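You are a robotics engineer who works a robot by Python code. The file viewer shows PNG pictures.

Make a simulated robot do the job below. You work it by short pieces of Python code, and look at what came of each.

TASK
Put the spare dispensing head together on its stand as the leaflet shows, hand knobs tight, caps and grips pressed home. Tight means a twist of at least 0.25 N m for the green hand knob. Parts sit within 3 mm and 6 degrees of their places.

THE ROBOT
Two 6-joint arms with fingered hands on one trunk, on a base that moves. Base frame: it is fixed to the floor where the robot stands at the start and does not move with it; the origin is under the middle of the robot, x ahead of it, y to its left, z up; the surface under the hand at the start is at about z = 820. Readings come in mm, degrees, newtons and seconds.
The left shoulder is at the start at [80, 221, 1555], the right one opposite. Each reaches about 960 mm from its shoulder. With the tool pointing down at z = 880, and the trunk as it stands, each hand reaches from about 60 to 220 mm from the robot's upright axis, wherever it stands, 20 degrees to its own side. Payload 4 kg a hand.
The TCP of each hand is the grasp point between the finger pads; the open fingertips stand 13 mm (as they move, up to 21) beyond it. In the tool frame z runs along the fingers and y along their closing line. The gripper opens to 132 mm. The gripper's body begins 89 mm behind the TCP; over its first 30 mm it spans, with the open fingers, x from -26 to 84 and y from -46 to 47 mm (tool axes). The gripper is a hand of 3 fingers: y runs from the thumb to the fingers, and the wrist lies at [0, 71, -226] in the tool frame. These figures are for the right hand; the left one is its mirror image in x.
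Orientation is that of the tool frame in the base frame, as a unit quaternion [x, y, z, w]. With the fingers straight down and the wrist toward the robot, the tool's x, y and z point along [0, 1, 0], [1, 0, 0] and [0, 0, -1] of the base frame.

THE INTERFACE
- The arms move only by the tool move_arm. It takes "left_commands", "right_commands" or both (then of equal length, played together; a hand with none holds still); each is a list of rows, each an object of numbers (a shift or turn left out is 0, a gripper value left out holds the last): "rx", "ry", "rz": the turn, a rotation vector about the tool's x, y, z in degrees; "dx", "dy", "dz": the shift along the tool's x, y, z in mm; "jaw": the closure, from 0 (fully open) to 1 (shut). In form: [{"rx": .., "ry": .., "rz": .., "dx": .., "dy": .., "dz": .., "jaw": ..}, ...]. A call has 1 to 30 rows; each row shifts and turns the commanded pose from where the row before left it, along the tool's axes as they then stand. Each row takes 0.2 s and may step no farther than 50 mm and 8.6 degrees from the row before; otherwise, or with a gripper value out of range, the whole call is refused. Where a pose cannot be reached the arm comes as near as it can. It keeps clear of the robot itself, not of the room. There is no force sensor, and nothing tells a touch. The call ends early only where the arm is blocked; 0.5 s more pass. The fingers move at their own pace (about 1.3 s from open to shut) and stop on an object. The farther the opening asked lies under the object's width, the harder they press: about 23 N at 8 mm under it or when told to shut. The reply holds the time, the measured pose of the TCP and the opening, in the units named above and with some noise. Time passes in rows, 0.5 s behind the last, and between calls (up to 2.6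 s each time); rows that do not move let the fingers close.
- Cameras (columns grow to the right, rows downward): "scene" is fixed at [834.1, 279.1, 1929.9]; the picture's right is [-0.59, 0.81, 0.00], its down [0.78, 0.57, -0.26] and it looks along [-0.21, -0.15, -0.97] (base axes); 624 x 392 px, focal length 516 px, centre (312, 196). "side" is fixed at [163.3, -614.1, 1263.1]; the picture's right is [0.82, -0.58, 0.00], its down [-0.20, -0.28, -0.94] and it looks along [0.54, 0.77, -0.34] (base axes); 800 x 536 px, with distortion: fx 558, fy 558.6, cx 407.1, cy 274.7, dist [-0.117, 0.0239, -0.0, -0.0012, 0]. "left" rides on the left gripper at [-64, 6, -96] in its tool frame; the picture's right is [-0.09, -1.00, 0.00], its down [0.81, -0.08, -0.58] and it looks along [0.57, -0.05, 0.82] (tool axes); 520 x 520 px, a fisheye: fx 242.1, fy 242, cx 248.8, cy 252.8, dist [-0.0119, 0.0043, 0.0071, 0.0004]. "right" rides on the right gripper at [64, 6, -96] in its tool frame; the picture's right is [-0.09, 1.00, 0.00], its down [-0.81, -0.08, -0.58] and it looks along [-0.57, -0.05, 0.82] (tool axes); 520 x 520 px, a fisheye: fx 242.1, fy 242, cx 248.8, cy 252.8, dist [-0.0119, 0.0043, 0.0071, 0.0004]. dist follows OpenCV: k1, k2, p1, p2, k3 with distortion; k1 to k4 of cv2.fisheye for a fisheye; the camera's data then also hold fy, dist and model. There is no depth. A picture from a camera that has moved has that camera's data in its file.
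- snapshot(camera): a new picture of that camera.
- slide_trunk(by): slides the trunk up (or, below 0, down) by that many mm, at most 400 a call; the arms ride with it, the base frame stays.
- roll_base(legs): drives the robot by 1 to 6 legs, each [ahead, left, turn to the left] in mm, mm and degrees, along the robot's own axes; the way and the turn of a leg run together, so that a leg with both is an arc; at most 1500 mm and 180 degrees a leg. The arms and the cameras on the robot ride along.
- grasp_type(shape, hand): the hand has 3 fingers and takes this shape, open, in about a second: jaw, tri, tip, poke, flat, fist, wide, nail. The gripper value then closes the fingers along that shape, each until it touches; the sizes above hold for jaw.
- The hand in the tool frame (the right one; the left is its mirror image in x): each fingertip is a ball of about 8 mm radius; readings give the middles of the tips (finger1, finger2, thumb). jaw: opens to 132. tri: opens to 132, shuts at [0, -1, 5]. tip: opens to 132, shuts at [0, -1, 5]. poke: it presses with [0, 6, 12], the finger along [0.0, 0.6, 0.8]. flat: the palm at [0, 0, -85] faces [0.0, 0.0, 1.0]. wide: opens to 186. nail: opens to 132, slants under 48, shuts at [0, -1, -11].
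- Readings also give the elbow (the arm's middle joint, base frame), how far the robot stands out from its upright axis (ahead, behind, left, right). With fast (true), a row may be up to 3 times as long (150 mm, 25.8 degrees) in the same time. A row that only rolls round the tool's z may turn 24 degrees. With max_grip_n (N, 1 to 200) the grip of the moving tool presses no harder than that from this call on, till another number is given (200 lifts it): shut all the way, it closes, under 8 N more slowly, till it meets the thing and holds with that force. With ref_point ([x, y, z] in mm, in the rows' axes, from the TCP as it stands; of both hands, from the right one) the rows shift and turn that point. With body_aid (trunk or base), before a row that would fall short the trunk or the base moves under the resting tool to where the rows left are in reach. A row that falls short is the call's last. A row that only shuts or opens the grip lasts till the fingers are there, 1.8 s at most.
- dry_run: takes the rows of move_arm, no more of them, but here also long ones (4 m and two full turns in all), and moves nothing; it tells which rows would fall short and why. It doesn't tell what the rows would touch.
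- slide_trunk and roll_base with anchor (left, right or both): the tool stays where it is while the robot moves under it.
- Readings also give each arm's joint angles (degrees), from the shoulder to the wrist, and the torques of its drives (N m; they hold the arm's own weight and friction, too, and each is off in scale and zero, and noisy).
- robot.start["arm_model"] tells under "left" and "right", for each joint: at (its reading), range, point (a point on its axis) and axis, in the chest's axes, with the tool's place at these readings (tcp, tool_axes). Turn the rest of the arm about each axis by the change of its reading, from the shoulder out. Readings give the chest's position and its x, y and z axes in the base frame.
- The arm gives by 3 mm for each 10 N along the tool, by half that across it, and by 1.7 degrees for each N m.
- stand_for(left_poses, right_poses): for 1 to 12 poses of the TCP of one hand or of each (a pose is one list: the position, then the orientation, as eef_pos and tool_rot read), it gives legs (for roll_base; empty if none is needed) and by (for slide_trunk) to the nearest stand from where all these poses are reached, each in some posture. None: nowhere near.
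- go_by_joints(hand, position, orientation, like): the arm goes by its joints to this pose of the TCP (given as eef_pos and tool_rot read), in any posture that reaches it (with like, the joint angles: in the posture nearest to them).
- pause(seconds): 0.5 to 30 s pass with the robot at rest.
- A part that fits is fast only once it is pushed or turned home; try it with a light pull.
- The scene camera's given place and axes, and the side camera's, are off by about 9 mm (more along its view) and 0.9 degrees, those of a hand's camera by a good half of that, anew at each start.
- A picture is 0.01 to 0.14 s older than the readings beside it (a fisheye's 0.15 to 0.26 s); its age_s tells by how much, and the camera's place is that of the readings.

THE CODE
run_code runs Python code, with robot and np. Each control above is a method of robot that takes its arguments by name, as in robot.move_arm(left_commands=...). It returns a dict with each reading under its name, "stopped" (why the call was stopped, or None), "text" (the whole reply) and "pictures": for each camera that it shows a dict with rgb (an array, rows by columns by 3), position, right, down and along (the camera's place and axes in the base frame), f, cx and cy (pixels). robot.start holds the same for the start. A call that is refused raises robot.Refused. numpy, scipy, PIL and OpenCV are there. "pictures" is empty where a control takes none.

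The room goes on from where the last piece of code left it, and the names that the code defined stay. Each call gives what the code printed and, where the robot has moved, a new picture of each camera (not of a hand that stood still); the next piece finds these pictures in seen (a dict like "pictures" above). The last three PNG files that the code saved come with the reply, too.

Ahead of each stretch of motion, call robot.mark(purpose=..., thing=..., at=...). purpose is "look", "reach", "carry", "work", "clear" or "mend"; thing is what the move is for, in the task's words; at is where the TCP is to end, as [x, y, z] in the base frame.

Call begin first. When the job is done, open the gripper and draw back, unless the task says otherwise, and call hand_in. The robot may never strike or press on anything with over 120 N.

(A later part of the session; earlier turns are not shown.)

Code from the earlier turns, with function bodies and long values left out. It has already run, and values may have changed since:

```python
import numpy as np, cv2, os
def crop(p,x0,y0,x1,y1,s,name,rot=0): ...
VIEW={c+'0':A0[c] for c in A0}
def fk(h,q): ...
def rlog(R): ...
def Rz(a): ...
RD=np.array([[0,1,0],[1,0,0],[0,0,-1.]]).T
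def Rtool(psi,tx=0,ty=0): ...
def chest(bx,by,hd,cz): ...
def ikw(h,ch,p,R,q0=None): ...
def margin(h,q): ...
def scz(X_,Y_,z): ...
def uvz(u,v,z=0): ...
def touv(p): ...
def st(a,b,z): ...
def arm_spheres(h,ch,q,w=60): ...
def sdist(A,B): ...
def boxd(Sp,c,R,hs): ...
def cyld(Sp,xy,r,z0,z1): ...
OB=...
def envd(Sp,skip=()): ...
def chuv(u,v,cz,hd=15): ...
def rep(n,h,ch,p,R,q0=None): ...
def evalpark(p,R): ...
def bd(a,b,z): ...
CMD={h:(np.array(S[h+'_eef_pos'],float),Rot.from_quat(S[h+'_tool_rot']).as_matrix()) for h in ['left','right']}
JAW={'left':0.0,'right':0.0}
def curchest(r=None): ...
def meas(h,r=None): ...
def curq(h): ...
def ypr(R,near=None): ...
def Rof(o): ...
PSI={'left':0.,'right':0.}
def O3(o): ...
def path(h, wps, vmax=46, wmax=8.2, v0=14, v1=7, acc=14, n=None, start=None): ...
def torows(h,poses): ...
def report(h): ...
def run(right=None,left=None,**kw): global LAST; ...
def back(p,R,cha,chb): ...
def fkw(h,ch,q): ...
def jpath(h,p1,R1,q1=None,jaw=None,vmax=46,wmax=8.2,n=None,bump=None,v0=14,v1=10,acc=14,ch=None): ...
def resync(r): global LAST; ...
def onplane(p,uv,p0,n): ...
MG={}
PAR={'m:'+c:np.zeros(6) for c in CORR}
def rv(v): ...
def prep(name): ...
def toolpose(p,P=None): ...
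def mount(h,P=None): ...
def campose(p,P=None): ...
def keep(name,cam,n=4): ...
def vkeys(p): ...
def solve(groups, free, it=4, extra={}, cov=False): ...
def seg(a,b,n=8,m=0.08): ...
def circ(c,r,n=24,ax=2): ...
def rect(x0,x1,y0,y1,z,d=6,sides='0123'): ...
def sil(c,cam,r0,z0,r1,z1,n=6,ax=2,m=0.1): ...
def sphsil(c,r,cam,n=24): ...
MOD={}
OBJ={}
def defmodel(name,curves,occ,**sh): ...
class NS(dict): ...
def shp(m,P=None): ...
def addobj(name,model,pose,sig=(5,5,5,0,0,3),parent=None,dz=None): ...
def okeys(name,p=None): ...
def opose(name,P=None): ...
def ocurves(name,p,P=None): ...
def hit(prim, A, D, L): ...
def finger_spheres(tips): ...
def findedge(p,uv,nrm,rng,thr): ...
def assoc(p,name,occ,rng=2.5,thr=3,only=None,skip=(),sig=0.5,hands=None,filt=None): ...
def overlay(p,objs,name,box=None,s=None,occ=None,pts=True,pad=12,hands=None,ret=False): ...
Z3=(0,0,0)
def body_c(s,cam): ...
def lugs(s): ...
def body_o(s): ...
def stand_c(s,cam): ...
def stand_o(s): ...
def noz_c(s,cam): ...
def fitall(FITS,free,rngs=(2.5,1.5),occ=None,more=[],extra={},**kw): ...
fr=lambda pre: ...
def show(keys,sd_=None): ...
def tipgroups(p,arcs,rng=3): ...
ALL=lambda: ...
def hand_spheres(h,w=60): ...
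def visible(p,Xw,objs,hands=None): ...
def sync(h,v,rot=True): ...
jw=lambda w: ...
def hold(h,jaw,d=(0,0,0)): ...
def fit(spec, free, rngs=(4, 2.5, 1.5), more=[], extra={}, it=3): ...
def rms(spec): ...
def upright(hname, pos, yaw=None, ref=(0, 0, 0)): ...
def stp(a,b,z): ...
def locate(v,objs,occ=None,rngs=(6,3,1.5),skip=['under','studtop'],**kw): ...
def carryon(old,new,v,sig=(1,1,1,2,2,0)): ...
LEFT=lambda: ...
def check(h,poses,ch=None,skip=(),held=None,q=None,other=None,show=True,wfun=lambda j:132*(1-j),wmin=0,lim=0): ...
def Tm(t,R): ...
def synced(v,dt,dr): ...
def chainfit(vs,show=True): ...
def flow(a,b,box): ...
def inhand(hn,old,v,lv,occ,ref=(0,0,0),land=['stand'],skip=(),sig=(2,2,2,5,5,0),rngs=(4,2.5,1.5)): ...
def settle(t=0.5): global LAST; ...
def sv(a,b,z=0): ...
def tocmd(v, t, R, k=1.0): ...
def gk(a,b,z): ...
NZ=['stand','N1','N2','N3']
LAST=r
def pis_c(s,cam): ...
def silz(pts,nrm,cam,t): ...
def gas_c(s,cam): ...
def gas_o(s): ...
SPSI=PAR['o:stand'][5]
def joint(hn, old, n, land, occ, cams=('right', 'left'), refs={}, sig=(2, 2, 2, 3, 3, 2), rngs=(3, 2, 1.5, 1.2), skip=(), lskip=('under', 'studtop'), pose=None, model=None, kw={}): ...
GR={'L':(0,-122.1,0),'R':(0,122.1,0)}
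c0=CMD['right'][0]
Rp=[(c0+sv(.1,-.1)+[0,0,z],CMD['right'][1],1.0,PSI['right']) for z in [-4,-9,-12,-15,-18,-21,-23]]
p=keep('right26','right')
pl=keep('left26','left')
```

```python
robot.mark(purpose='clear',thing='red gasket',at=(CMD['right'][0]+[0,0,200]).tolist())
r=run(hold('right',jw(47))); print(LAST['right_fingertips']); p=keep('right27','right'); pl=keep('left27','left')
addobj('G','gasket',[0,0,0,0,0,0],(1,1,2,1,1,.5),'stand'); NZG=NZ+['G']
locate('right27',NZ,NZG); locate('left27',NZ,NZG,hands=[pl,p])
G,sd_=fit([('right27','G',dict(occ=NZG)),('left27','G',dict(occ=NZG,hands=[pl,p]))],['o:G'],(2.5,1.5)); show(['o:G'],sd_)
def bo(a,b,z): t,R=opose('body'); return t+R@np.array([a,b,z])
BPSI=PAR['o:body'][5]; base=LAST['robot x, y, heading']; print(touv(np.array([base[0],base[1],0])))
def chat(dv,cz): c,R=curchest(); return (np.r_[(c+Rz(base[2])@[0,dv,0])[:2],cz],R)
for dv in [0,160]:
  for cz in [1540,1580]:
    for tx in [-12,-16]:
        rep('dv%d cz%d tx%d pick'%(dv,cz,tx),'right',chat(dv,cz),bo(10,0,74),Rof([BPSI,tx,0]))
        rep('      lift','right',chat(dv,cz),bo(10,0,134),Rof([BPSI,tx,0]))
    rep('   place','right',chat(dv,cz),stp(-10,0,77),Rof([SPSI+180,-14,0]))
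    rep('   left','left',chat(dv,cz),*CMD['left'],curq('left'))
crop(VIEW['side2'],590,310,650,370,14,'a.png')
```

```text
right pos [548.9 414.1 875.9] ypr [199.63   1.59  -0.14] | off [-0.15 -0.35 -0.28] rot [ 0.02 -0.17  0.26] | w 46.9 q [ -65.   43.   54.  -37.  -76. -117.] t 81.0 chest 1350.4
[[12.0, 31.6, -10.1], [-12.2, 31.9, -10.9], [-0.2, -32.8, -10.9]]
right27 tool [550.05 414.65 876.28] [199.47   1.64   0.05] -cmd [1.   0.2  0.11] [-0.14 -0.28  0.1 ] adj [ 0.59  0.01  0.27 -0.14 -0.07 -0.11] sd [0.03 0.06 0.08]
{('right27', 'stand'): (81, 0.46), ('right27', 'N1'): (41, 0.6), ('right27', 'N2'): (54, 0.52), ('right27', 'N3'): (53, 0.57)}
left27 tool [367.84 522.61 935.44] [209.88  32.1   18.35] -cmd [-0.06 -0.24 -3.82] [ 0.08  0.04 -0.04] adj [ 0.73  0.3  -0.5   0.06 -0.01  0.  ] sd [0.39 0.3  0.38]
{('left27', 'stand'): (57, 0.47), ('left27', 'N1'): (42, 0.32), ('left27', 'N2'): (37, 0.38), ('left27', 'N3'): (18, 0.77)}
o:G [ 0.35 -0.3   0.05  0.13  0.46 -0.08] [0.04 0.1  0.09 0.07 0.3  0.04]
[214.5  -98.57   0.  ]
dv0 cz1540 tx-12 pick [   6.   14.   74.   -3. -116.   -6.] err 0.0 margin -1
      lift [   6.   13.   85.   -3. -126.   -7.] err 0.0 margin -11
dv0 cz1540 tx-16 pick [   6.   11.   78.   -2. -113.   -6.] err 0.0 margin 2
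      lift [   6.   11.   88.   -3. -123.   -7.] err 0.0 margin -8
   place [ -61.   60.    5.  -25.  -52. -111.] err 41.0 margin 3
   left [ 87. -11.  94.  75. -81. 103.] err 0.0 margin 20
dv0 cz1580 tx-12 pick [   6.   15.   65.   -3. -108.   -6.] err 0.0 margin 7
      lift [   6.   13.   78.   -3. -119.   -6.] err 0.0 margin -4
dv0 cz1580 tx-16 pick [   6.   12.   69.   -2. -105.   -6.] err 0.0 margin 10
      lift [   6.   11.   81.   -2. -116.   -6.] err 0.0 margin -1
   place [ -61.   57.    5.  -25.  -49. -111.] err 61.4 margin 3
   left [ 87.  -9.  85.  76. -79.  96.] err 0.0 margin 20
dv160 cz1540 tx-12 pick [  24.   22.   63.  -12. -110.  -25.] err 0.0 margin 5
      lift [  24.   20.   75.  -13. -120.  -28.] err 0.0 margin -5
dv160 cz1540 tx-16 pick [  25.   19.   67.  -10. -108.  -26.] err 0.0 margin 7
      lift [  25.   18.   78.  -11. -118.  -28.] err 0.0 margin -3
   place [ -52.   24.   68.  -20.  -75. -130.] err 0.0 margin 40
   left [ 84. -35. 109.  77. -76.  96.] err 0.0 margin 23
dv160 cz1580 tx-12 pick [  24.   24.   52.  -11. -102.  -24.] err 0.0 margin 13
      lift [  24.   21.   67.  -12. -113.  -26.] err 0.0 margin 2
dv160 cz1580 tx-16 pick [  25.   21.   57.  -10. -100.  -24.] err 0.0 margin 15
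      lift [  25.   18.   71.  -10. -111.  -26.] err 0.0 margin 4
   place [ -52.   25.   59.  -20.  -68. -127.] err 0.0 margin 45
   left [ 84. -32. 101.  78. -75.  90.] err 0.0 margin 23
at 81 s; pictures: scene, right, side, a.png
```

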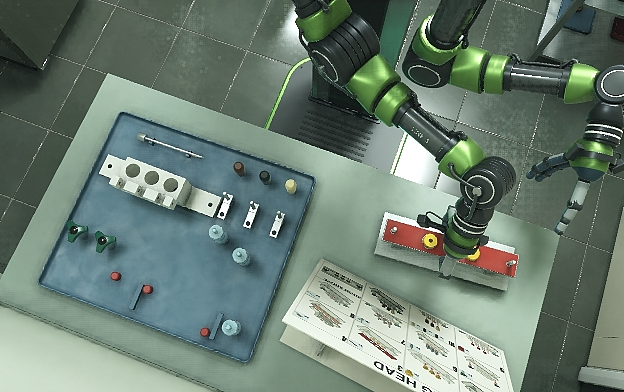

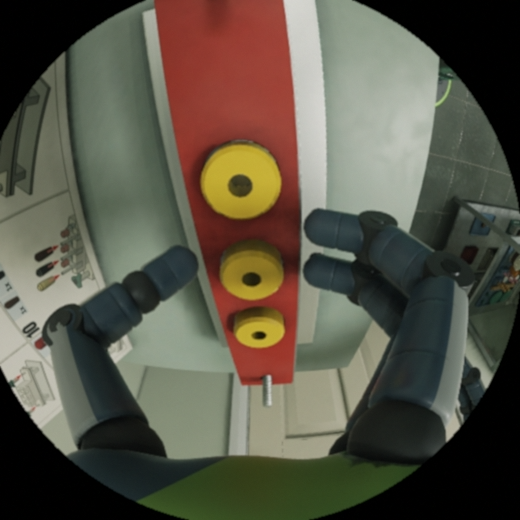

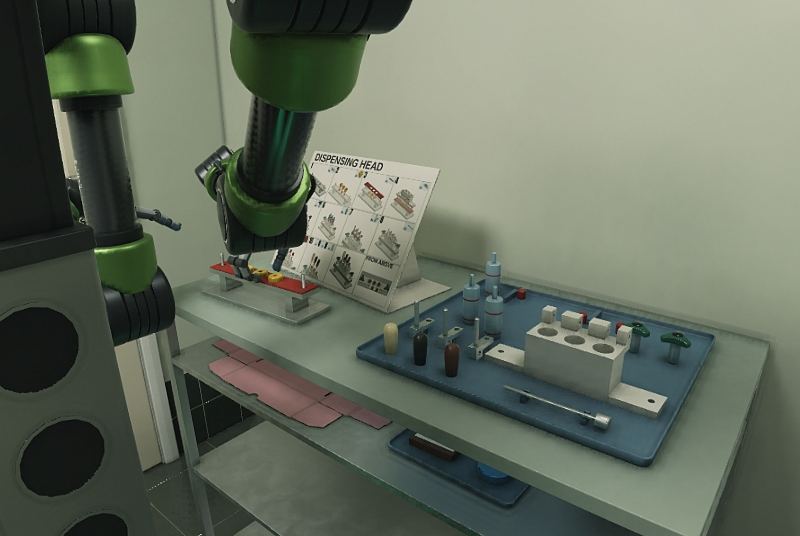

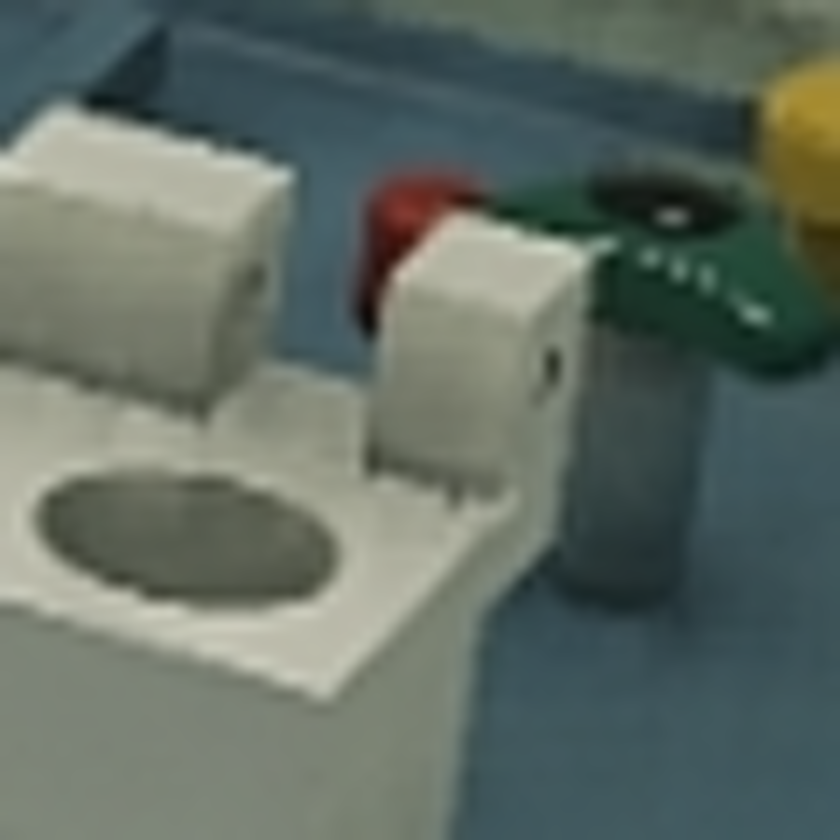

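```python
def resync(r,anchor=()):
    global LAST
    cha=curchest(); b0=LAST['robot x, y, heading']; tr0=LAST['trunk travel left (down, up)'][1]; LAST=r; b1=r['robot x, y, heading']; dz=tr0-r['trunk travel left (down, up)'][1]
    for h in CMD:
        if h not in anchor:
            Q=Rz(b1[2]-b0[2]); p,R=CMD[h]; CMD[h]=(Q@(p-[b0[0],b0[1],0])+[b1[0],b1[1],dz],Q@R); PSI[h]=ypr(CMD[h][1],PSI[h])[0]
        report(h)
CMD['left']=toolpose(VIEW['left27'])
r=robot.slide_trunk(by=230,anchor='left'); print(r['stopped']); resync(r,['left'])
robot.mark(purpose='reach',thing='white body',at=bo(10,0,74).tolist())
r=robot.roll_base(legs=[[0,160,0]],anchor='both'); print(r['text']); resync(r,['left','right'])
r=robot.grasp_type(shape='jaw',hand='right'); LAST=r; JAW['right']=0.0
p=keep('right28','right'); pl=keep('left28','left')
locate('right28',NZG,NZG); locate('left28',NZG,NZG)
```

```text
None
left pos [368.  522.5 935.3] ypr [209.9   32.05  18.37] | off [ 0.16 -0.11 -0.14] rot [-0.03  0.04  0.01] | w 132.2 q [ 88.  -9.  85.  76. -80.  96.] t 85.1 chest 1578.3
right pos [ 549.4  414.  1105.9] ypr [199.63   1.59  -0.14] | off [ 0.35 -0.45 -0.28] rot [ 0.02 -0.17  0.26] | w 46.9 q [ -65.   43.   54.  -36.  -76. -117.] t 85.1 chest 1578.3
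time: 89.0
left_eef_pos: [367.0, 522.0, 937.4]
left_tool_rot: [0.821, -0.475, 0.274, -0.159]
left_width: 132.2
left_shape: jaw
left_fingertips: [[-12.1, 74.4, 4.9], [12.6, 73.7, 4.8], [-0.2, -74.5, 3.8]]
left_joint angles: [85.7, -31.8, 0.0, 100.6, 77.8, -76.5, 89.6]
left_joint torques: [-2.05, -2.53, 0.59, 6.84, 0.54, -0.12, -0.17]
left_elbow: [242.5, 185.3, 1239.8]
right_eef_pos: [551.9, 411.3, 1106.9]
right_tool_rot: [0.817, -0.577, 0.007, -0.012]
right_width: 46.9
right_shape: nail
right_fingertips: [[12.2, 31.0, -11.2], [-12.2, 31.9, -10.9], [0.3, -33.0, -11.8]]
right_joint angles: [-56.6, 18.8, 0.0, 93.5, -31.9, -84.6, -132.5]
right_joint torques: [1.74, 14.87, -0.41, 8.85, -0.42, 0.4, 0.13]
right_elbow: [374.4, 69.6, 1236.4]
trunk travel left (down, up): [-831.0, 9.0]
robot x, y, heading: [187.1, 118.6, 15.1]
stands out: [508.0, 290.0, 450.0, 320.0]
chest position: [191.8, 115.7, 1578.1]
chest axes: [[0.9648, 0.2629, -0.0011], [-0.2629, 0.9648, -0.0003], [0.001, 0.0006, 1.0]]
left pos [367.  522.  937.4] ypr [209.9   32.05  18.37] | off [-0.84 -0.61  1.96] rot [-0.03  0.04  0.01] | w 132.2 q [ 86. -32. 101.  78. -76.  90.] t 89.0 chest 1578.1
right pos [ 551.9  411.3 1106.9] ypr [199.54   1.59  -0.14] | off [ 2.85 -3.15  0.72] rot [ 0.02 -0.16  0.17] | w 46.9 q [ -57.   19.   94.  -32.  -85. -132.] t 89.0 chest 1578.1
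right28 tool [ 551.01  412.77 1107.51] [199.44   1.59  -0.11] -cmd [ 1.96 -1.68  1.34] [-0.01 -0.18  0.07] adj [-0.75  0.51  1.08 -0.02 -0.04 -0.12] sd [0.38 0.39 0.35]
{('right28', 'stand'): (125, 0.7), ('right28', 'N1'): (50, 0.51), ('right28', 'N2'): (53, 0.49), ('right28', 'N3'): (56, 0.33), ('right28', 'G'): (109, 0.49)}
left28 tool [368.23 521.42 935.55] [209.83  32.12  18.42] -cmd [ 0.39 -1.19  0.11] [-0.04 -0.05 -0.06] adj [ 0.79 -0.32 -1.46  0.04  0.02 -0.04] sd [0.37 0.25 0.35]
{('left28', 'stand'): (80, 0.61), ('left28', 'N1'): (40, 0.43), ('left28', 'N2'): (36, 0.41), ('left28', 'N3'): (35, 0.54), ('left28', 'G'): (110, 0.41)}
at 90 s; pictures: scene, right, side
```

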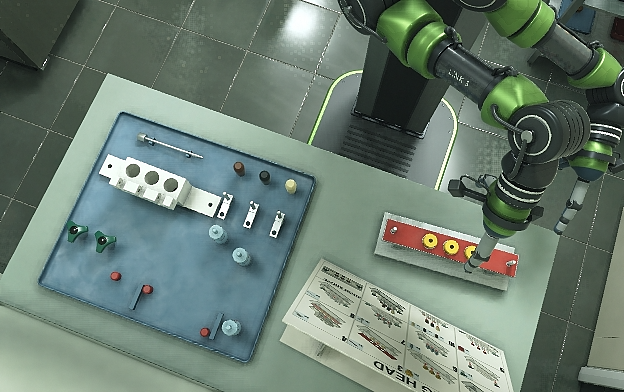

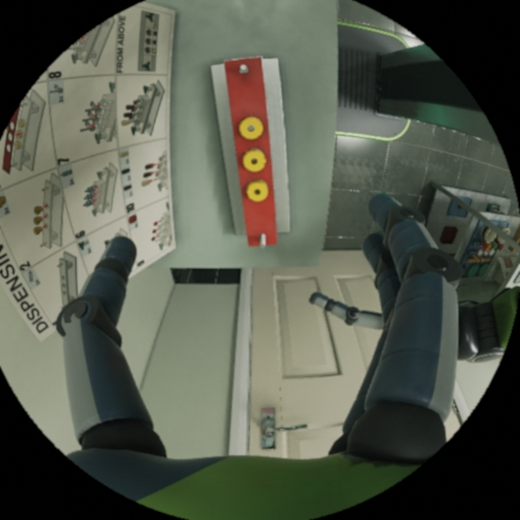

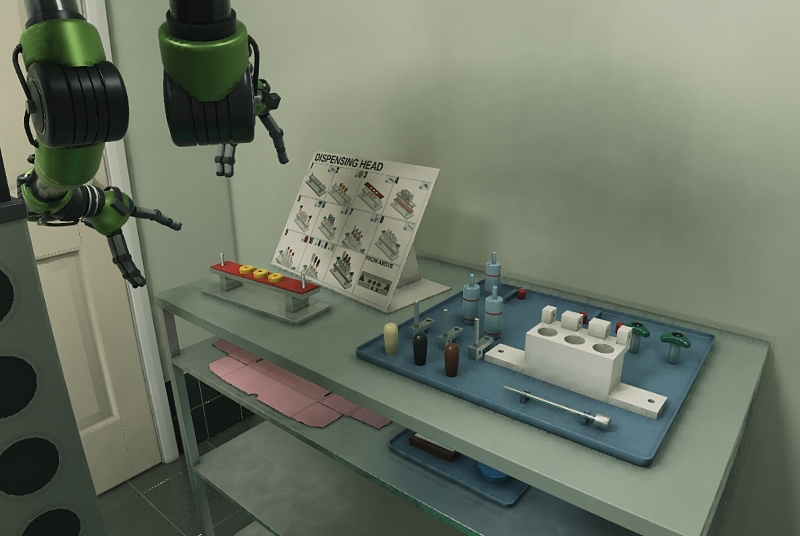

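```python
CMD['right']=(CMD['right'][0]+[1.4,-1.6,.8],CMD['right'][1]); CMD['left']=toolpose(VIEW['left28'])
tb,Rb=opose('body'); OB['body']=('b',bo(0,0,35),Rb,np.array([24,68,35])); OB['lugs']=('b',bo(35,0,76),Rb,np.array([11,68,16])); OB['flange']=('b',bo(0,0,6),Rb,np.array([24,138,6]))
oB=np.array([BPSI,-13,0]); RB=Rof(oB); gB=bo(10.9,0,68.7)-RB@np.array([0,-.5,5]); print(gB,RB)
pre=gB+[0,0,38]
Rp=jpath('right',pre,RB,q1=[24,22,60,-11,-106,-25],jaw=jw(92),v1=6,bump=[0,0,0,0,6,0]); check('right',Rp,other=LEFT())
print([np.r_[p_[0],ypr(p_[1])].round(0).tolist() for p_ in Rp[::3]])
print(robot.dry_run(right_commands=torows('right',Rp))['text'])
# carry
pts=[[a,b,z,6] for a in(-18,18) for b in np.linspace(-132,132,12) for z in(6,)]+[[a,b,z,6] for a in(-18,40) for b in(-62,0,62) for z in(40,80)]
HB=np.array(pts,float); HB[:,:3]=(HB[:,:3]@Rb.T+tb-gB)@RB
oS=np.array([SPSI+180,-13,0]); gS=stp(0,0,35)+Rz(SPSI+180-BPSI)@(gB-tb); print(gS)
st0=(gB,RB,jw(60),BPSI)
Cp=path('right',[(gB+[0,0,28],oB),(gB+[6,4,62],(24,-15,0)),([810,-130,985],(70,-16,6)),([760,0,1020],(130,-13,3)),([640,240,1020],(185,-13,0)),(gS+[5,-14,18],oS),(gS,oS)],start=st0,acc=10,v0=8,v1=4); print(len(Cp))
q0=ikw('right',curchest(),gB,RB,[24,22,60,-11,-106,-25])[0]
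try: check('right',Cp,held=HB,q=q0,other=LEFT(),skip=['body','lugs','flange'],wmin=70)
except AssertionError as e: print(e)
```

```text
[ 802.69 -160.38  898.58] [[-0.25  0.94  0.22]
 [ 0.97  0.25  0.06]
 [ 0.    0.22 -0.97]]
right 26 rows; ik err 0.0 margin (5.6, 'row', 25, 'J', 4) dq 5 qend [  24.   21.   64.  -11. -109.  -25.] [('lugs', (7.9, 20)), ('leaflet', (8.0, 13)), ('body', (18.8, 23)), ('p1s', (35.7, 16)), ('other', (45.4, 0))]
[[562.0, 409.0, 1103.0, -164.0, 1.0, -1.0], [630.0, 377.0, 1080.0, 176.0, -4.0, -8.0], [700.0, 329.0, 1057.0, 153.0, -11.0, -12.0], [761.0, 265.0, 1035.0, 129.0, -17.0, -13.0], [809.0, 187.0, 1014.0, 105.0, -21.0, -11.0], [840.0, 98.0, 992.0, 80.0, -23.0, -7.0], [848.0, 2.0, 971.0, 56.0, -22.0, -4.0], [832.0, -93.0, 950.0, 32.0, -18.0, -1.0], [807.0, -153.0, 938.0, 17.0, -14.0, -0.0]]
every row is in reach
right fingertips at the last pose, as now bent (base frame): [[870.0, -130.0, 948.0], [876.0, -153.0, 948.0], [736.0, -177.0, 915.0]]
[535.2  420.78 983.51]
31
right 31 rows; ik err 0.0 margin (4.6, 'row', 2, 'J', 4) dq 9 qend [ -53.   24.   67.  -21.  -73. -129.] [('levR', (7.6, 0)), ('leaflet', (9.9, 19)), ('lpR', (13.6, 4)), ('studL', (14.0, 30)), ('table', (14.1, 0))]
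path not clear
at 90 s; pictures: scene, side
```

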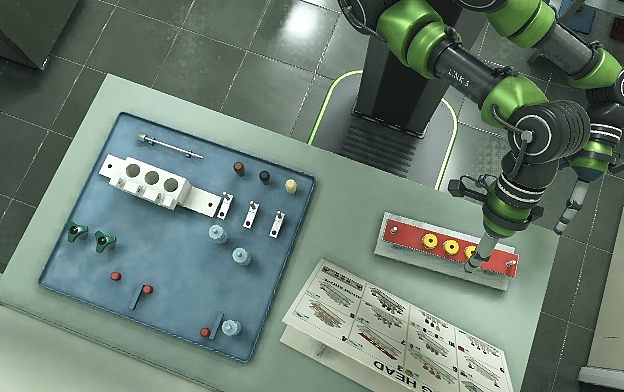

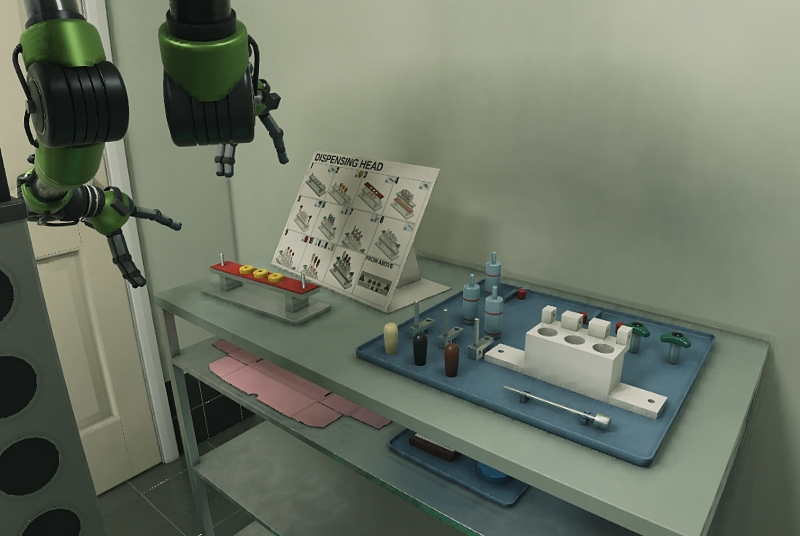

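```python
def tryc(*a,**k):
    try: return check(*a,**k)
    except AssertionError as e: print('  !!',e)
Rp=path('right',[([650,225,1060],(150,-8,0),jw(110)),([765,15,1010],(85,-20,5)),([803,-135,966],(29,-18,2),jw(94)),(pre,oB,jw(92))],v1=6); tryc('right',Rp,other=LEFT())
Cp=path('right',[(gB+[1,-1,28],oB),(gB+[8,-2,64],(24,-15,0)),([800,-135,990],(72,-16,6)),([730,-10,1020],(135,-13,3)),([615,225,1020],(187,-13,0)),(gS+[5,-14,18],oS),(gS,oS)],start=st0,acc=14,v0=10,v1=5,wmax=8.5,vmax=48); print(len(Cp))
tryc('right',Cp,held=HB,q=q0,other=LEFT(),skip=['body','lugs','flange','table'],wmin=70)
```

```text
right 26 rows; ik err 0.0 margin (4.7, 'row', 20, 'J', 4) dq 7 qend [  24.   21.   64.  -11. -109.  -25.] [('body', (21.8, 25)), ('lugs', (24.1, 25)), ('other', (44.1, 0)), ('pin', (74.2, 25)), ('flange', (76.1, 25))]
30
right 30 rows; ik err 0.0 margin (4.7, 'row', 2, 'J', 4) dq 9 qend [ -53.   24.   67.  -21.  -73. -129.] [('levR', (8.3, 0)), ('studL', (14.0, 29)), ('studR', (14.4, 29)), ('lpR', (14.5, 0)), ('p1s', (22.2, 14))]
at 90 s; pictures: none, as the robot has not moved
```

```python
d=robot.dry_run(right_commands=torows('right',Rp))['text']; print(d); assert d.startswith('every row')
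r=run(Rp); settle(); p=keep('right29','right')
sp29=locate('right29',['body'],rngs=(6,3,1.5))
overlay(p,['body'],'a.png',box=[100,0,400,400])
```

```text
every row is in reach
right fingertips at the last pose, as now bent (base frame): [[870.0, -129.0, 948.0], [877.0, -152.0, 949.0], [736.0, -177.0, 915.0]]
right pos [ 803.4 -159.   936.4] ypr [ 14.81 -13.03   0.03] | off [ 0.71  1.38 -0.18] rot [ 0.03 -0.02  0.05] | w 91.6 q [  24.   20.   66.  -11. -110.  -25.] t 96.4 chest 1578.5
right29 tool [ 804.96 -159.78  936.35] [ 14.8  -13.09   0.03] -cmd [ 2.27  0.59 -0.23] [ 0.05 -0.08  0.04] adj [ 1.15 -0.54  0.6   0.02 -0.04  0.01] sd [0.07 0.06 0.09]
{('right29', 'body'): (231, 0.31)}
a.png right29 box [100, 0, 400, 400] s 2
at 97 s; pictures: scene, right, side, a.png
```

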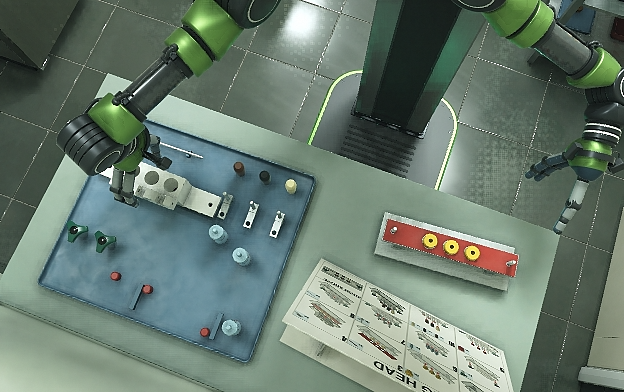

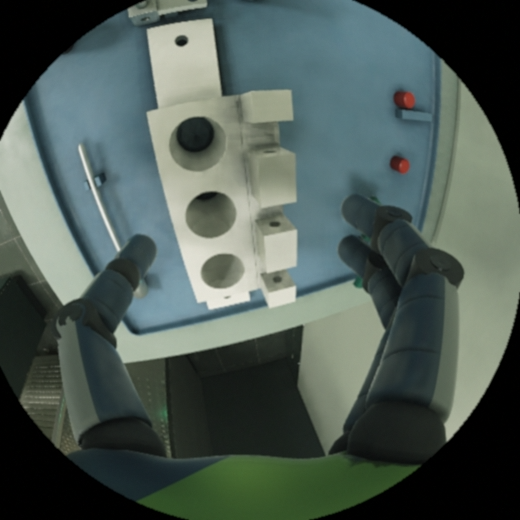

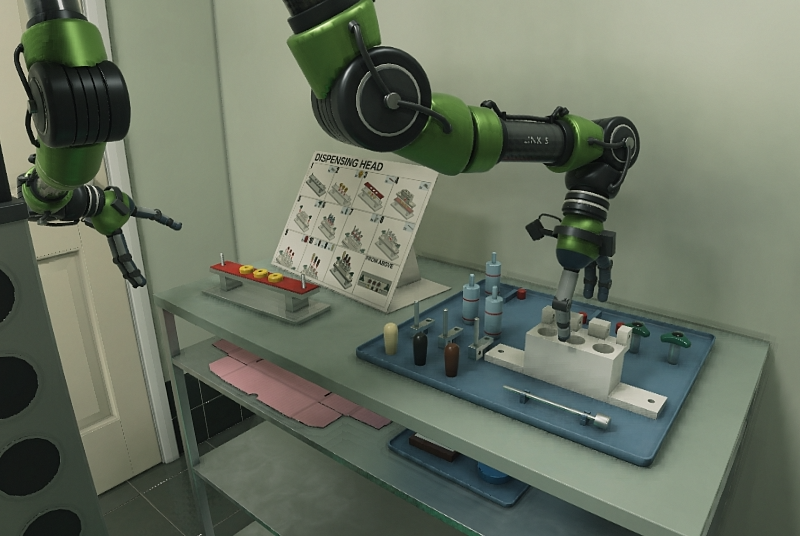

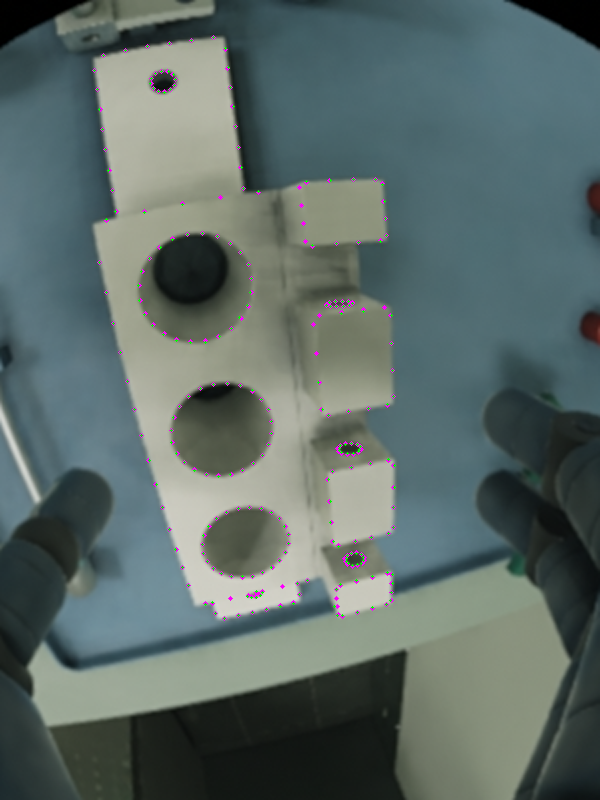

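```python
offB=np.array([2.2,.6,-.2]); g=gB-offB
Rp=path('right',[(g+[0,0,22],oB),(g,oB,jw(86))],vmax=16,v0=10,v1=5); check('right',Rp,lim=3); Rp+=[Rp[-1],(Rp[-1][0],Rp[-1][1],jw(50),Rp[-1][3])]
r=run(Rp,max_grip_n=200); print(r['right_fingertips'],r['right_joint torques']); assert 60<r['right_width']<78
p=keep('right30','right'); locate('right30',['body'])
robot.mark(purpose='carry',thing='white body',at=(gS-[0,0,32]).tolist())
Rp=path('right',[(g+[1,-1.5,24],oB)],vmax=10,v0=5,v1=6)
r=run(Rp); settle(); print(LAST['right_fingertips'],LAST['right_joint torques']); p=keep('right31','right')
def relpose(v0,obj):
    t,R=toolpose(VIEW[v0]); to,Ro=opose(obj); Ru=R@RD.T; Rr=Ru.T@Ro; z=Rr[:,2]; yaw=np.degrees(np.arctan2(Rr[1,0]-Rr[0,1],Rr[0,0]+Rr[1,1])); w=np.degrees(rlog(Rz(-yaw)@Rr))
    return np.r_[Ru.T@(to-t),w[:2],yaw]
x0=relpose('right30','body'); print(x0)
addobj('hb','body',x0,(3,3,3,4,4,3),'right31'); G,sd_=fit([('right31','hb',{})],['o:hb'],(6,3,1.5)); show(['o:hb'],sd_); rms([('right31','hb',{})]); print(opose('hb')[0],np.degrees(opose('hb')[1][:2,2]))
overlay(p,['hb'],'a.png',box=[100,0,420,450])
```

```text
right 3 rows; ik err 0.0 margin (7.9, 'row', 0, 'J', 4) dq 4 qend [  24.   22.   55.  -11. -102.  -23.] [('lugs', (4.5, 2)), ('body', (8.3, 2)), ('flange', (40.2, 2)), ('pin', (45.1, 2)), ('table', (50.1, 2))]
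right pos [ 801.3 -161.2  898.2] ypr [ 14.72 -12.86   0.06] | off [ 0.81 -0.22 -0.58] rot [ 0.02  0.15 -0.04] | w 65.2 q [  24.   21.   57.  -11. -103.  -24.] t 99.3 chest 1578.5
[[12.1, 42.7, 4.6], [-12.0, 41.7, 4.2], [-0.7, -40.7, 4.3]] [1.29, 15.12, 0.11, 8.17, -0.21, -0.36, 0.14]
right30 tool [ 802.05 -161.1   897.96] [ 14.84 -12.92  -0.01] -cmd [ 1.56 -0.12 -0.83] [-0.03  0.07  0.08] adj [ 0.22 -0.47 -0.28 -0.02 -0.04  0.04] sd [0.04 0.04 0.06]
{('right30', 'body'): (212, 0.46)}
right pos [ 802.8 -162.5  922. ] ypr [ 14.81 -13.12   0.1 ] | off [ 1.31 -0.02 -0.78] rot [ 0.12 -0.09  0.06] | w 65.5 q [  24.   20.   63.  -11. -107.  -25.] t 100.5 chest 1577.7
[[12.1, 42.7, 4.6], [-12.0, 41.7, 4.2], [-0.7, -40.7, 4.3]] [1.97, 17.08, -0.36, 10.03, -0.22, -0.28, 0.2]
[-25.56   0.55 -69.09  -0.01  12.92  -0.08]
o:hb [-25.44   0.81 -69.51   0.2   12.59  -0.1 ] [0.11 0.08 0.07 0.06 0.1  0.05]
{('right31', 'hb'): (206, 0.51)}
[ 794.41 -163.75  848.91] [-0.43 -0.42]
a.png right31 box [100, 0, 420, 450] s 2
at 101 s; pictures: scene, right, side, a.png
```

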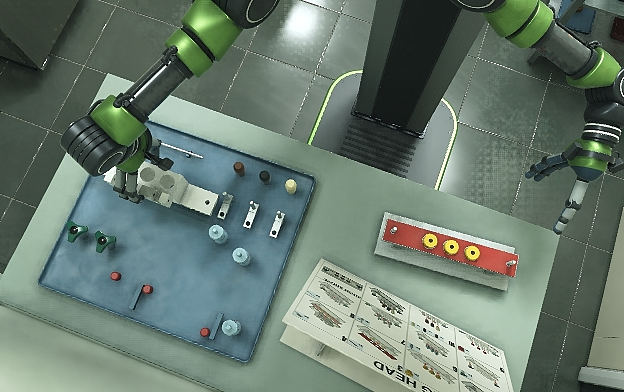

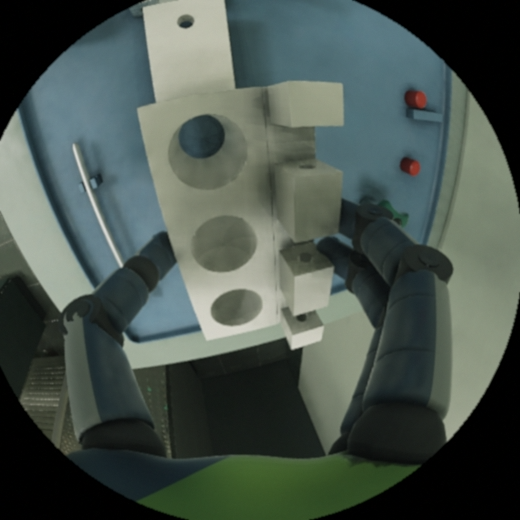

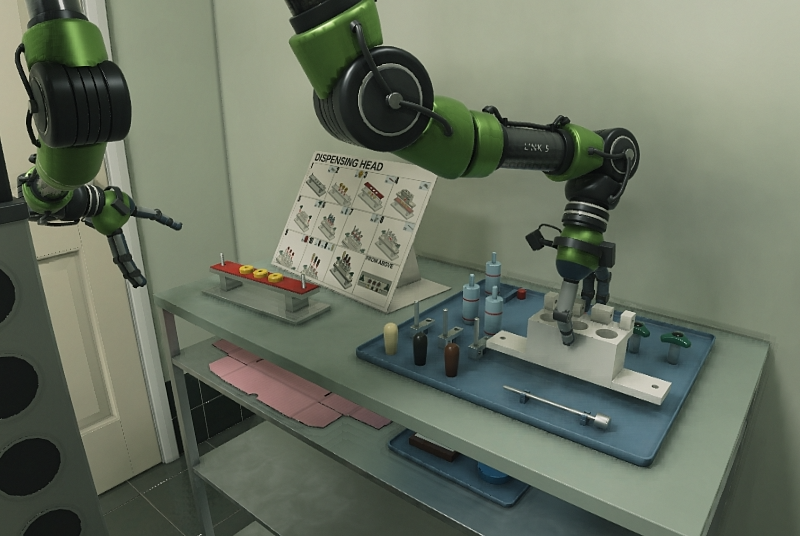

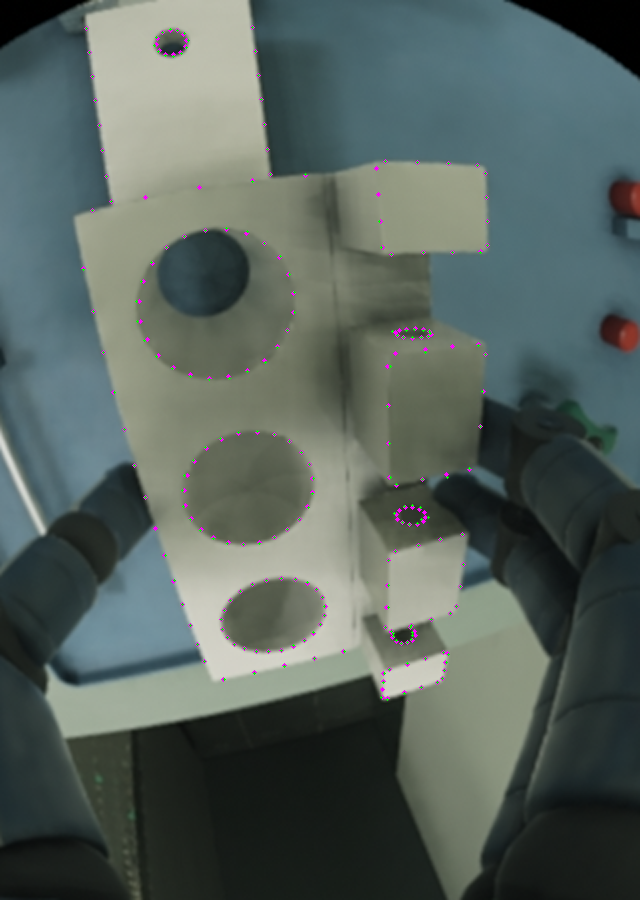

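```python
t1,R1=upright('hb',stp(0,0,38),SPSI+180); o1=ypr(R1,200); t1=t1-[.8,-.2,-.5]; print(t1,o1)
Cp=path('right',[(g+[8,-2,66],(23,-15,0)),([800,-135,992],(72,-16,6)),([730,-10,1020],(135,-13,3)),([615,225,1022],(187,-13,0)),(t1+[5,-14,18],o1),(t1,o1)],acc=12,v0=10,v1=4,wmax=8.4,vmax=47)
check('right',Cp,held=HB,other=LEFT(),skip=['body','lugs','flange','table'],wmin=70,lim=8)
d=robot.dry_run(right_commands=torows('right',Cp))['text']; print(d); assert d.startswith('every row')
r=run(Cp); settle(); print(LAST['right_fingertips'])
for k in ['body','lugs','flange']: OB.pop(k)
p=keep('right32','right'); pl=keep('left32','left'); keep('scene32','scene'); keep('side32','side')
addobj('tmp','body',PAR['o:hb'],(3,3,3,4,4,3),'right32'); fit([('right32','tmp',{})],['o:tmp'],(6,3,1.5)); show(['o:tmp'])
overlay(p,NZG+['tmp'],'a.png',box=[100,0,420,450],pts=False)
overlay(pl,NZG+['tmp'],'b.png',box=[220,160,400,380],hands=[pl,p],pts=False)
```

```text
[534.78 421.66 986.71] [199.92 -12.59  -0.22]
right 30 rows; ik err 0.0 margin (3.6, 'row', 1, 'J', 4) dq 9 qend [ -53.   24.   67.  -21.  -74. -128.] [('studR', (15.2, 29)), ('studL', (16.7, 29)), ('lpR', (17.1, 0)), ('p2s', (20.5, 15)), ('p1s', (20.9, 14))]
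every row is in reach
right fingertips at the last pose, as now bent (base frame): [[499.0, 397.0, 990.0], [491.0, 419.0, 990.0], [571.0, 436.0, 973.0]]
right pos [534.2 422.5 985.4] ypr [199.9  -12.33  -0.19] | off [-0.58  0.84 -1.31] rot [ 0.06 -0.26 -0.02] | w 65.0 q [ -54.   23.   69.  -21.  -74. -128.] t 108.2 chest 1577.3
[[12.4, 41.0, 5.2], [-12.1, 40.9, 4.0], [-0.7, -40.7, 4.3]]
o:tmp [-24.42   0.29 -70.33  -0.15  11.57  -0.12] 
a.png right32 box [100, 0, 420, 450] s 2
b.png left32 box [220, 160, 400, 380] s 5
at 109 s; pictures: scene, right, side, a.png, b.png
```

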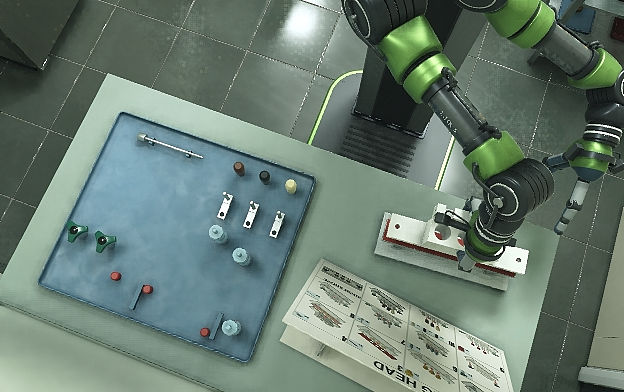

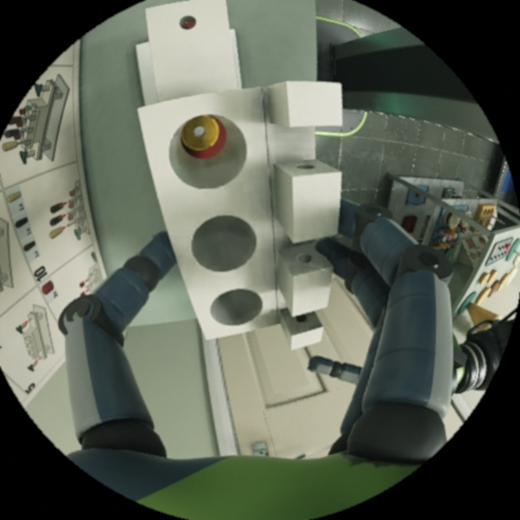

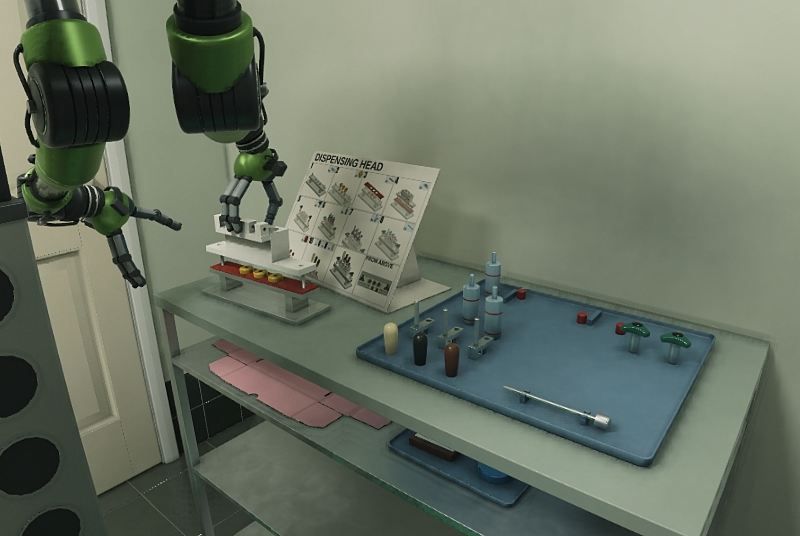

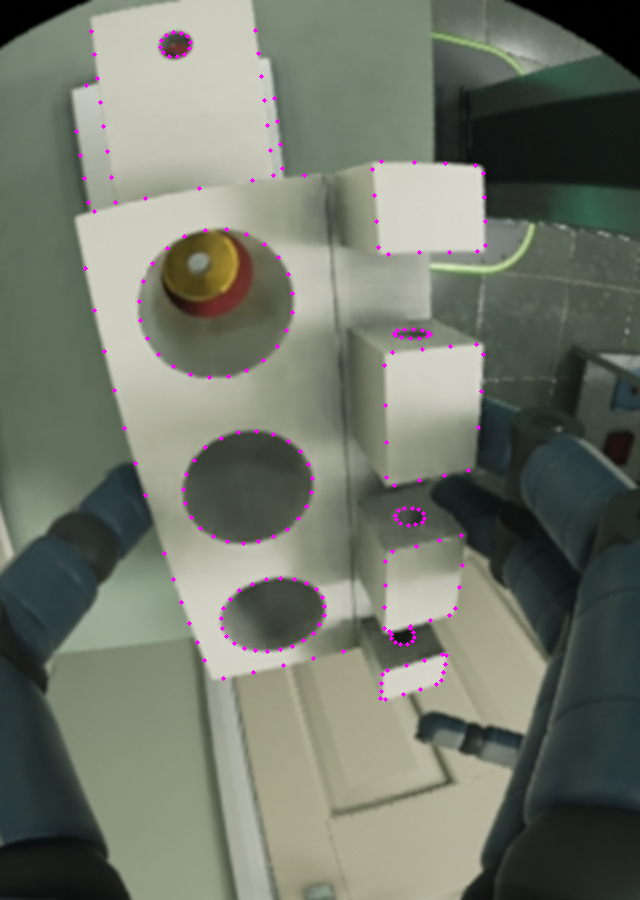

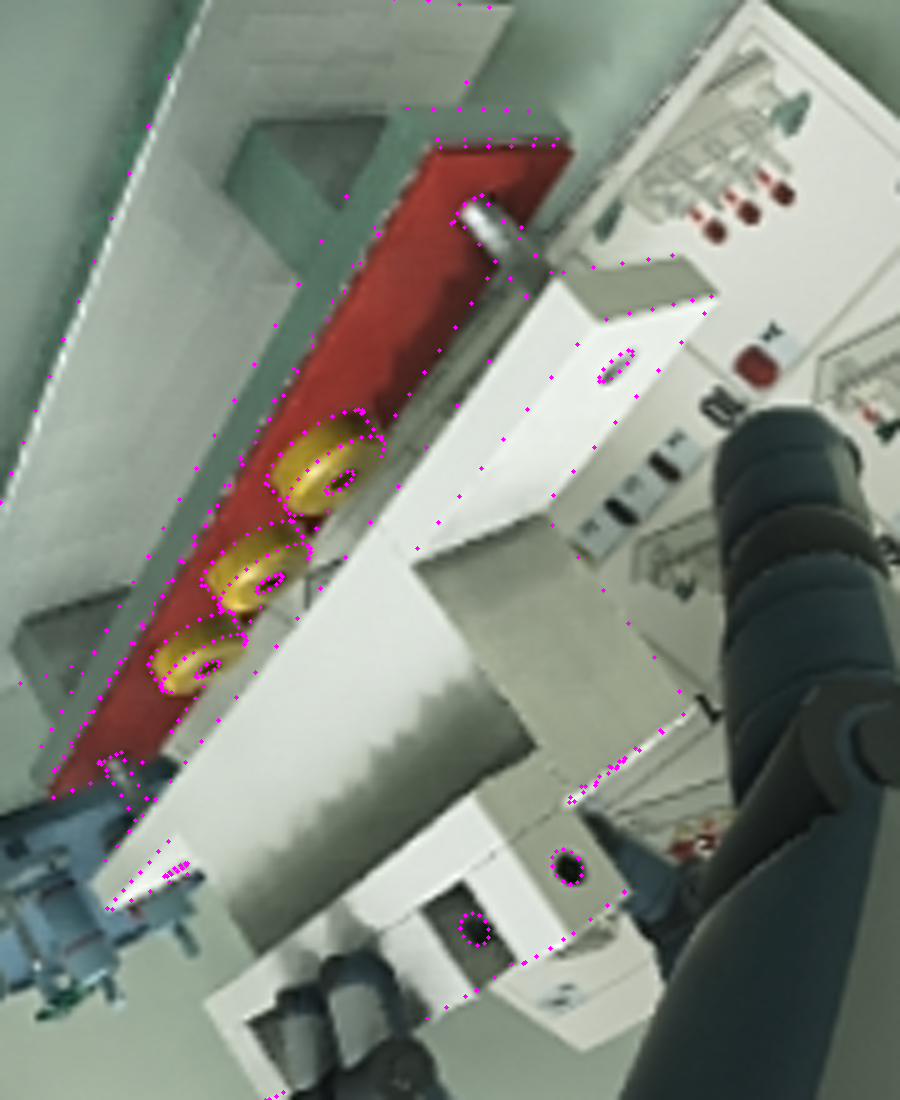

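```python
def body_c(s,cam):
    d=dict(top=rect(-s.hw,s.hw,-s.hl,s.hl,s.H,(5,14),'023'),fl=rect(-s.hw,s.hw,s.hl,s.fl,s.fh,(6,8),'123')+rect(-s.hw,s.hw,-s.fl,-s.hl,s.fh,(6,8),'013'),
      bore=[circ((0,b*s.bp,s.H),s.br) for b in (-1,0,1)],fh=[circ((0,b*s.sp,s.fh),s.fr,12) for b in (-1,1)],lug=[],
      bot=rect(-s.hw,s.hw,-s.fl,s.fl,0,(5,20)),vert=[seg((-s.hw,b*s.hl,s.fh),(-s.hw,b*s.hl,s.H),6) for b in (-1,1)]+[seg((s.hw,b*s.hl,s.fh),(s.hw,b*s.hl,s.H-10),6) for b in (-1,1)])
    d['vert']+=[seg((a*s.hw,b*s.fl,0),(a*s.hw,b*s.fl,s.fh),3,.2) for a in(-1,1) for b in(-1,1)]
    d['lugv']=[seg((a,y,s.H),(a,y,s.LH),4,.15) for l in lugs(s) for y in l for a in(s.a0,s.a1)]
    for y0,y1 in lugs(s): d['lug']+=rect(s.a0,s.a1,y0,y1,s.LH,(4,4))
    d['ph']=[circ((s.pa,y,s.pz),s.pr,12,1) for l in lugs(s) for y in l]
    return d
def body_o(s): return [('b',-s.hw,s.hw,-s.hl,s.hl,0,s.H),('b',-s.hw,s.hw,-s.fl,s.fl,0,s.fh),('b',s.hw-1,s.a1,-s.hl,s.hl,s.H-10,s.H)]+[('b',s.a0,s.a1,y0,y1,s.H-1,s.LH) for y0,y1 in lugs(s)]
MOD['body']=(body_c,body_o,MOD['body'][2])
BR={'L':(0,-122,0),'R':(0,122,0),'top':(0,0,70)}
def thru(v,hn,b):
    def f(Xw,uv,tags):
        t,R=opose(hn); c=R.T@(campose(VIEW[v])[0]-t); A=(Xw-t)@R; ok=np.ones(len(A),bool)
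        for z in(0,69.7): q=A+(c-A)*((z-A[:,2])/(c[2]-A[:,2]))[:,None]; ok&=np.hypot(q[:,0],q[:,1]-b)<14.3
        return ok
    return f
def jointB(hn,old,n,cams=('right','left','scene','side'),rngs=(3,2,1.5,1.2),freeshape=False):
    v='right'+n; p=VIEW[v]; pl=VIEW['left'+n]; addobj(hn,'body',PAR['o:'+old].copy(),(3,3,3,3,3,2),v); occ=NZG+[hn]; ls=('under','studtop')
    sp=[(v,'stand',dict(occ=occ,skip=ls)),(v,'N3',dict(occ=['N3'],filt=thru(v,hn,44))),(v,hn,dict(occ=occ))]
    free=['o:'+hn,'v:'+v]+(['s:body'] if freeshape else [])
    if 'left' in cams: sp+=[('left'+n,o,dict(occ=occ,hands=[pl,p],skip=ls)) for o in occ]; free.append('v:left'+n)
    for c in('scene','side'):
        if c in cams: sp.append((c+n,hn,dict(occ=occ,hands=[p])))
    G,sd_=fit(sp,free,rngs,extra={k:(np.zeros(6),np.array([1.5,1.5,1.5,.15,.15,.15])) for k in free if k[0]=='v'}); show(['o:'+hn],sd_); t,R=toolpose(p)
    print(v,'-cmd',t-p['cmd'][0],np.degrees(rlog(R@p['cmd'][1].T)))
    t,R=opose(hn); ts,Rs=opose('stand'); Rr=Rs.T@R; print(hn,'tilt',np.degrees(Rr[:2,2]),'yaw %.2f'%np.degrees(np.arctan2(Rr[1,0],Rr[0,0])),{k:Rs.T@(t+R@np.array(x,float)-ts) for k,x in BR.items()})
    return sp
sp32=jointB('hb2','tmp','32',cams=('right',)); sp32=jointB('hb2','tmp','32',cams=('right','left')); sp32=jointB('hb2','tmp','32'); rms(sp32)
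overlay(VIEW['left32'],NZG+['hb2'],'b.png',box=[220,160,400,380],hands=[VIEW['left32'],VIEW['right32']]); overlay(VIEW['side32'],['stand','hb2'],'c.png',hands=[VIEW['right32']]); overlay(VIEW['right32'],['stand','hb2','N3'],'a.png',box=[130,0,260,170],occ=['N3'])
```

```text
o:hb2 [-24.44   0.3  -70.32  -0.14  11.58  -0.12] [0.11 0.08 0.07 0.06 0.09 0.04]
right32 -cmd [-0.32  0.24 -1.48] [ 0.09 -0.31  0.06]
hb2 tilt [ 0.69 -0.31] yaw -179.99 {'L': array([ -1.67, 123.29,  37.17]), 'R': array([  -1.63, -120.71,   35.82]), 'top': array([ -0.8 ,   0.91, 106.49])}
o:hb2 [-24.4    0.28 -70.34  -0.15  11.54  -0.11] [0.1  0.07 0.06 0.05 0.08 0.04]
right32 -cmd [ 0.07  0.17 -1.05] [ 0.12 -0.14  0.1 ]
hb2 tilt [ 0.88 -0.41] yaw -179.94 {'L': array([ -1.66, 123.22,  37.78]), 'R': array([  -1.42, -120.78,   36.03]), 'top': array([ -0.47,   0.72, 106.9 ])}
o:hb2 [-24.43   0.27 -70.33  -0.16  11.58  -0.11] [0.09 0.07 0.06 0.05 0.07 0.03]
right32 -cmd [-0.1   0.38 -1.05] [ 0.06 -0.21  0.09]
hb2 tilt [ 0.8  -0.34] yaw -179.96 {'L': array([ -1.61, 123.38,  37.64]), 'R': array([  -1.45, -120.61,   36.19]), 'top': array([ -0.55,   0.97, 106.9 ])}
{('right32', 'stand'): (9, 0.12), ('right32', 'N3'): (25, 0.42), ('right32', 'hb2'): (244, 0.37), ('left32', 'stand'): (71, 0.33), ('left32', 'N1'): (36, 0.44), ('left32', 'N2'): (36, 0.44), ('left32', 'N3'): (33, 0.43), ('left32', 'G'): (103, 0.36), ('left32', 'hb2'): (195, 0.43), ('scene32', 'hb2'): (172, 0.38), ('side32', 'hb2'): (218, 0.3)}
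b.png left32 box [220, 160, 400, 380] s 5
c.png side32 box [192, 201, 340, 332] s 7
a.png right32 box [130, 0, 260, 170] s 6
at 109 s; pictures: b.png, c.png, a.png
```

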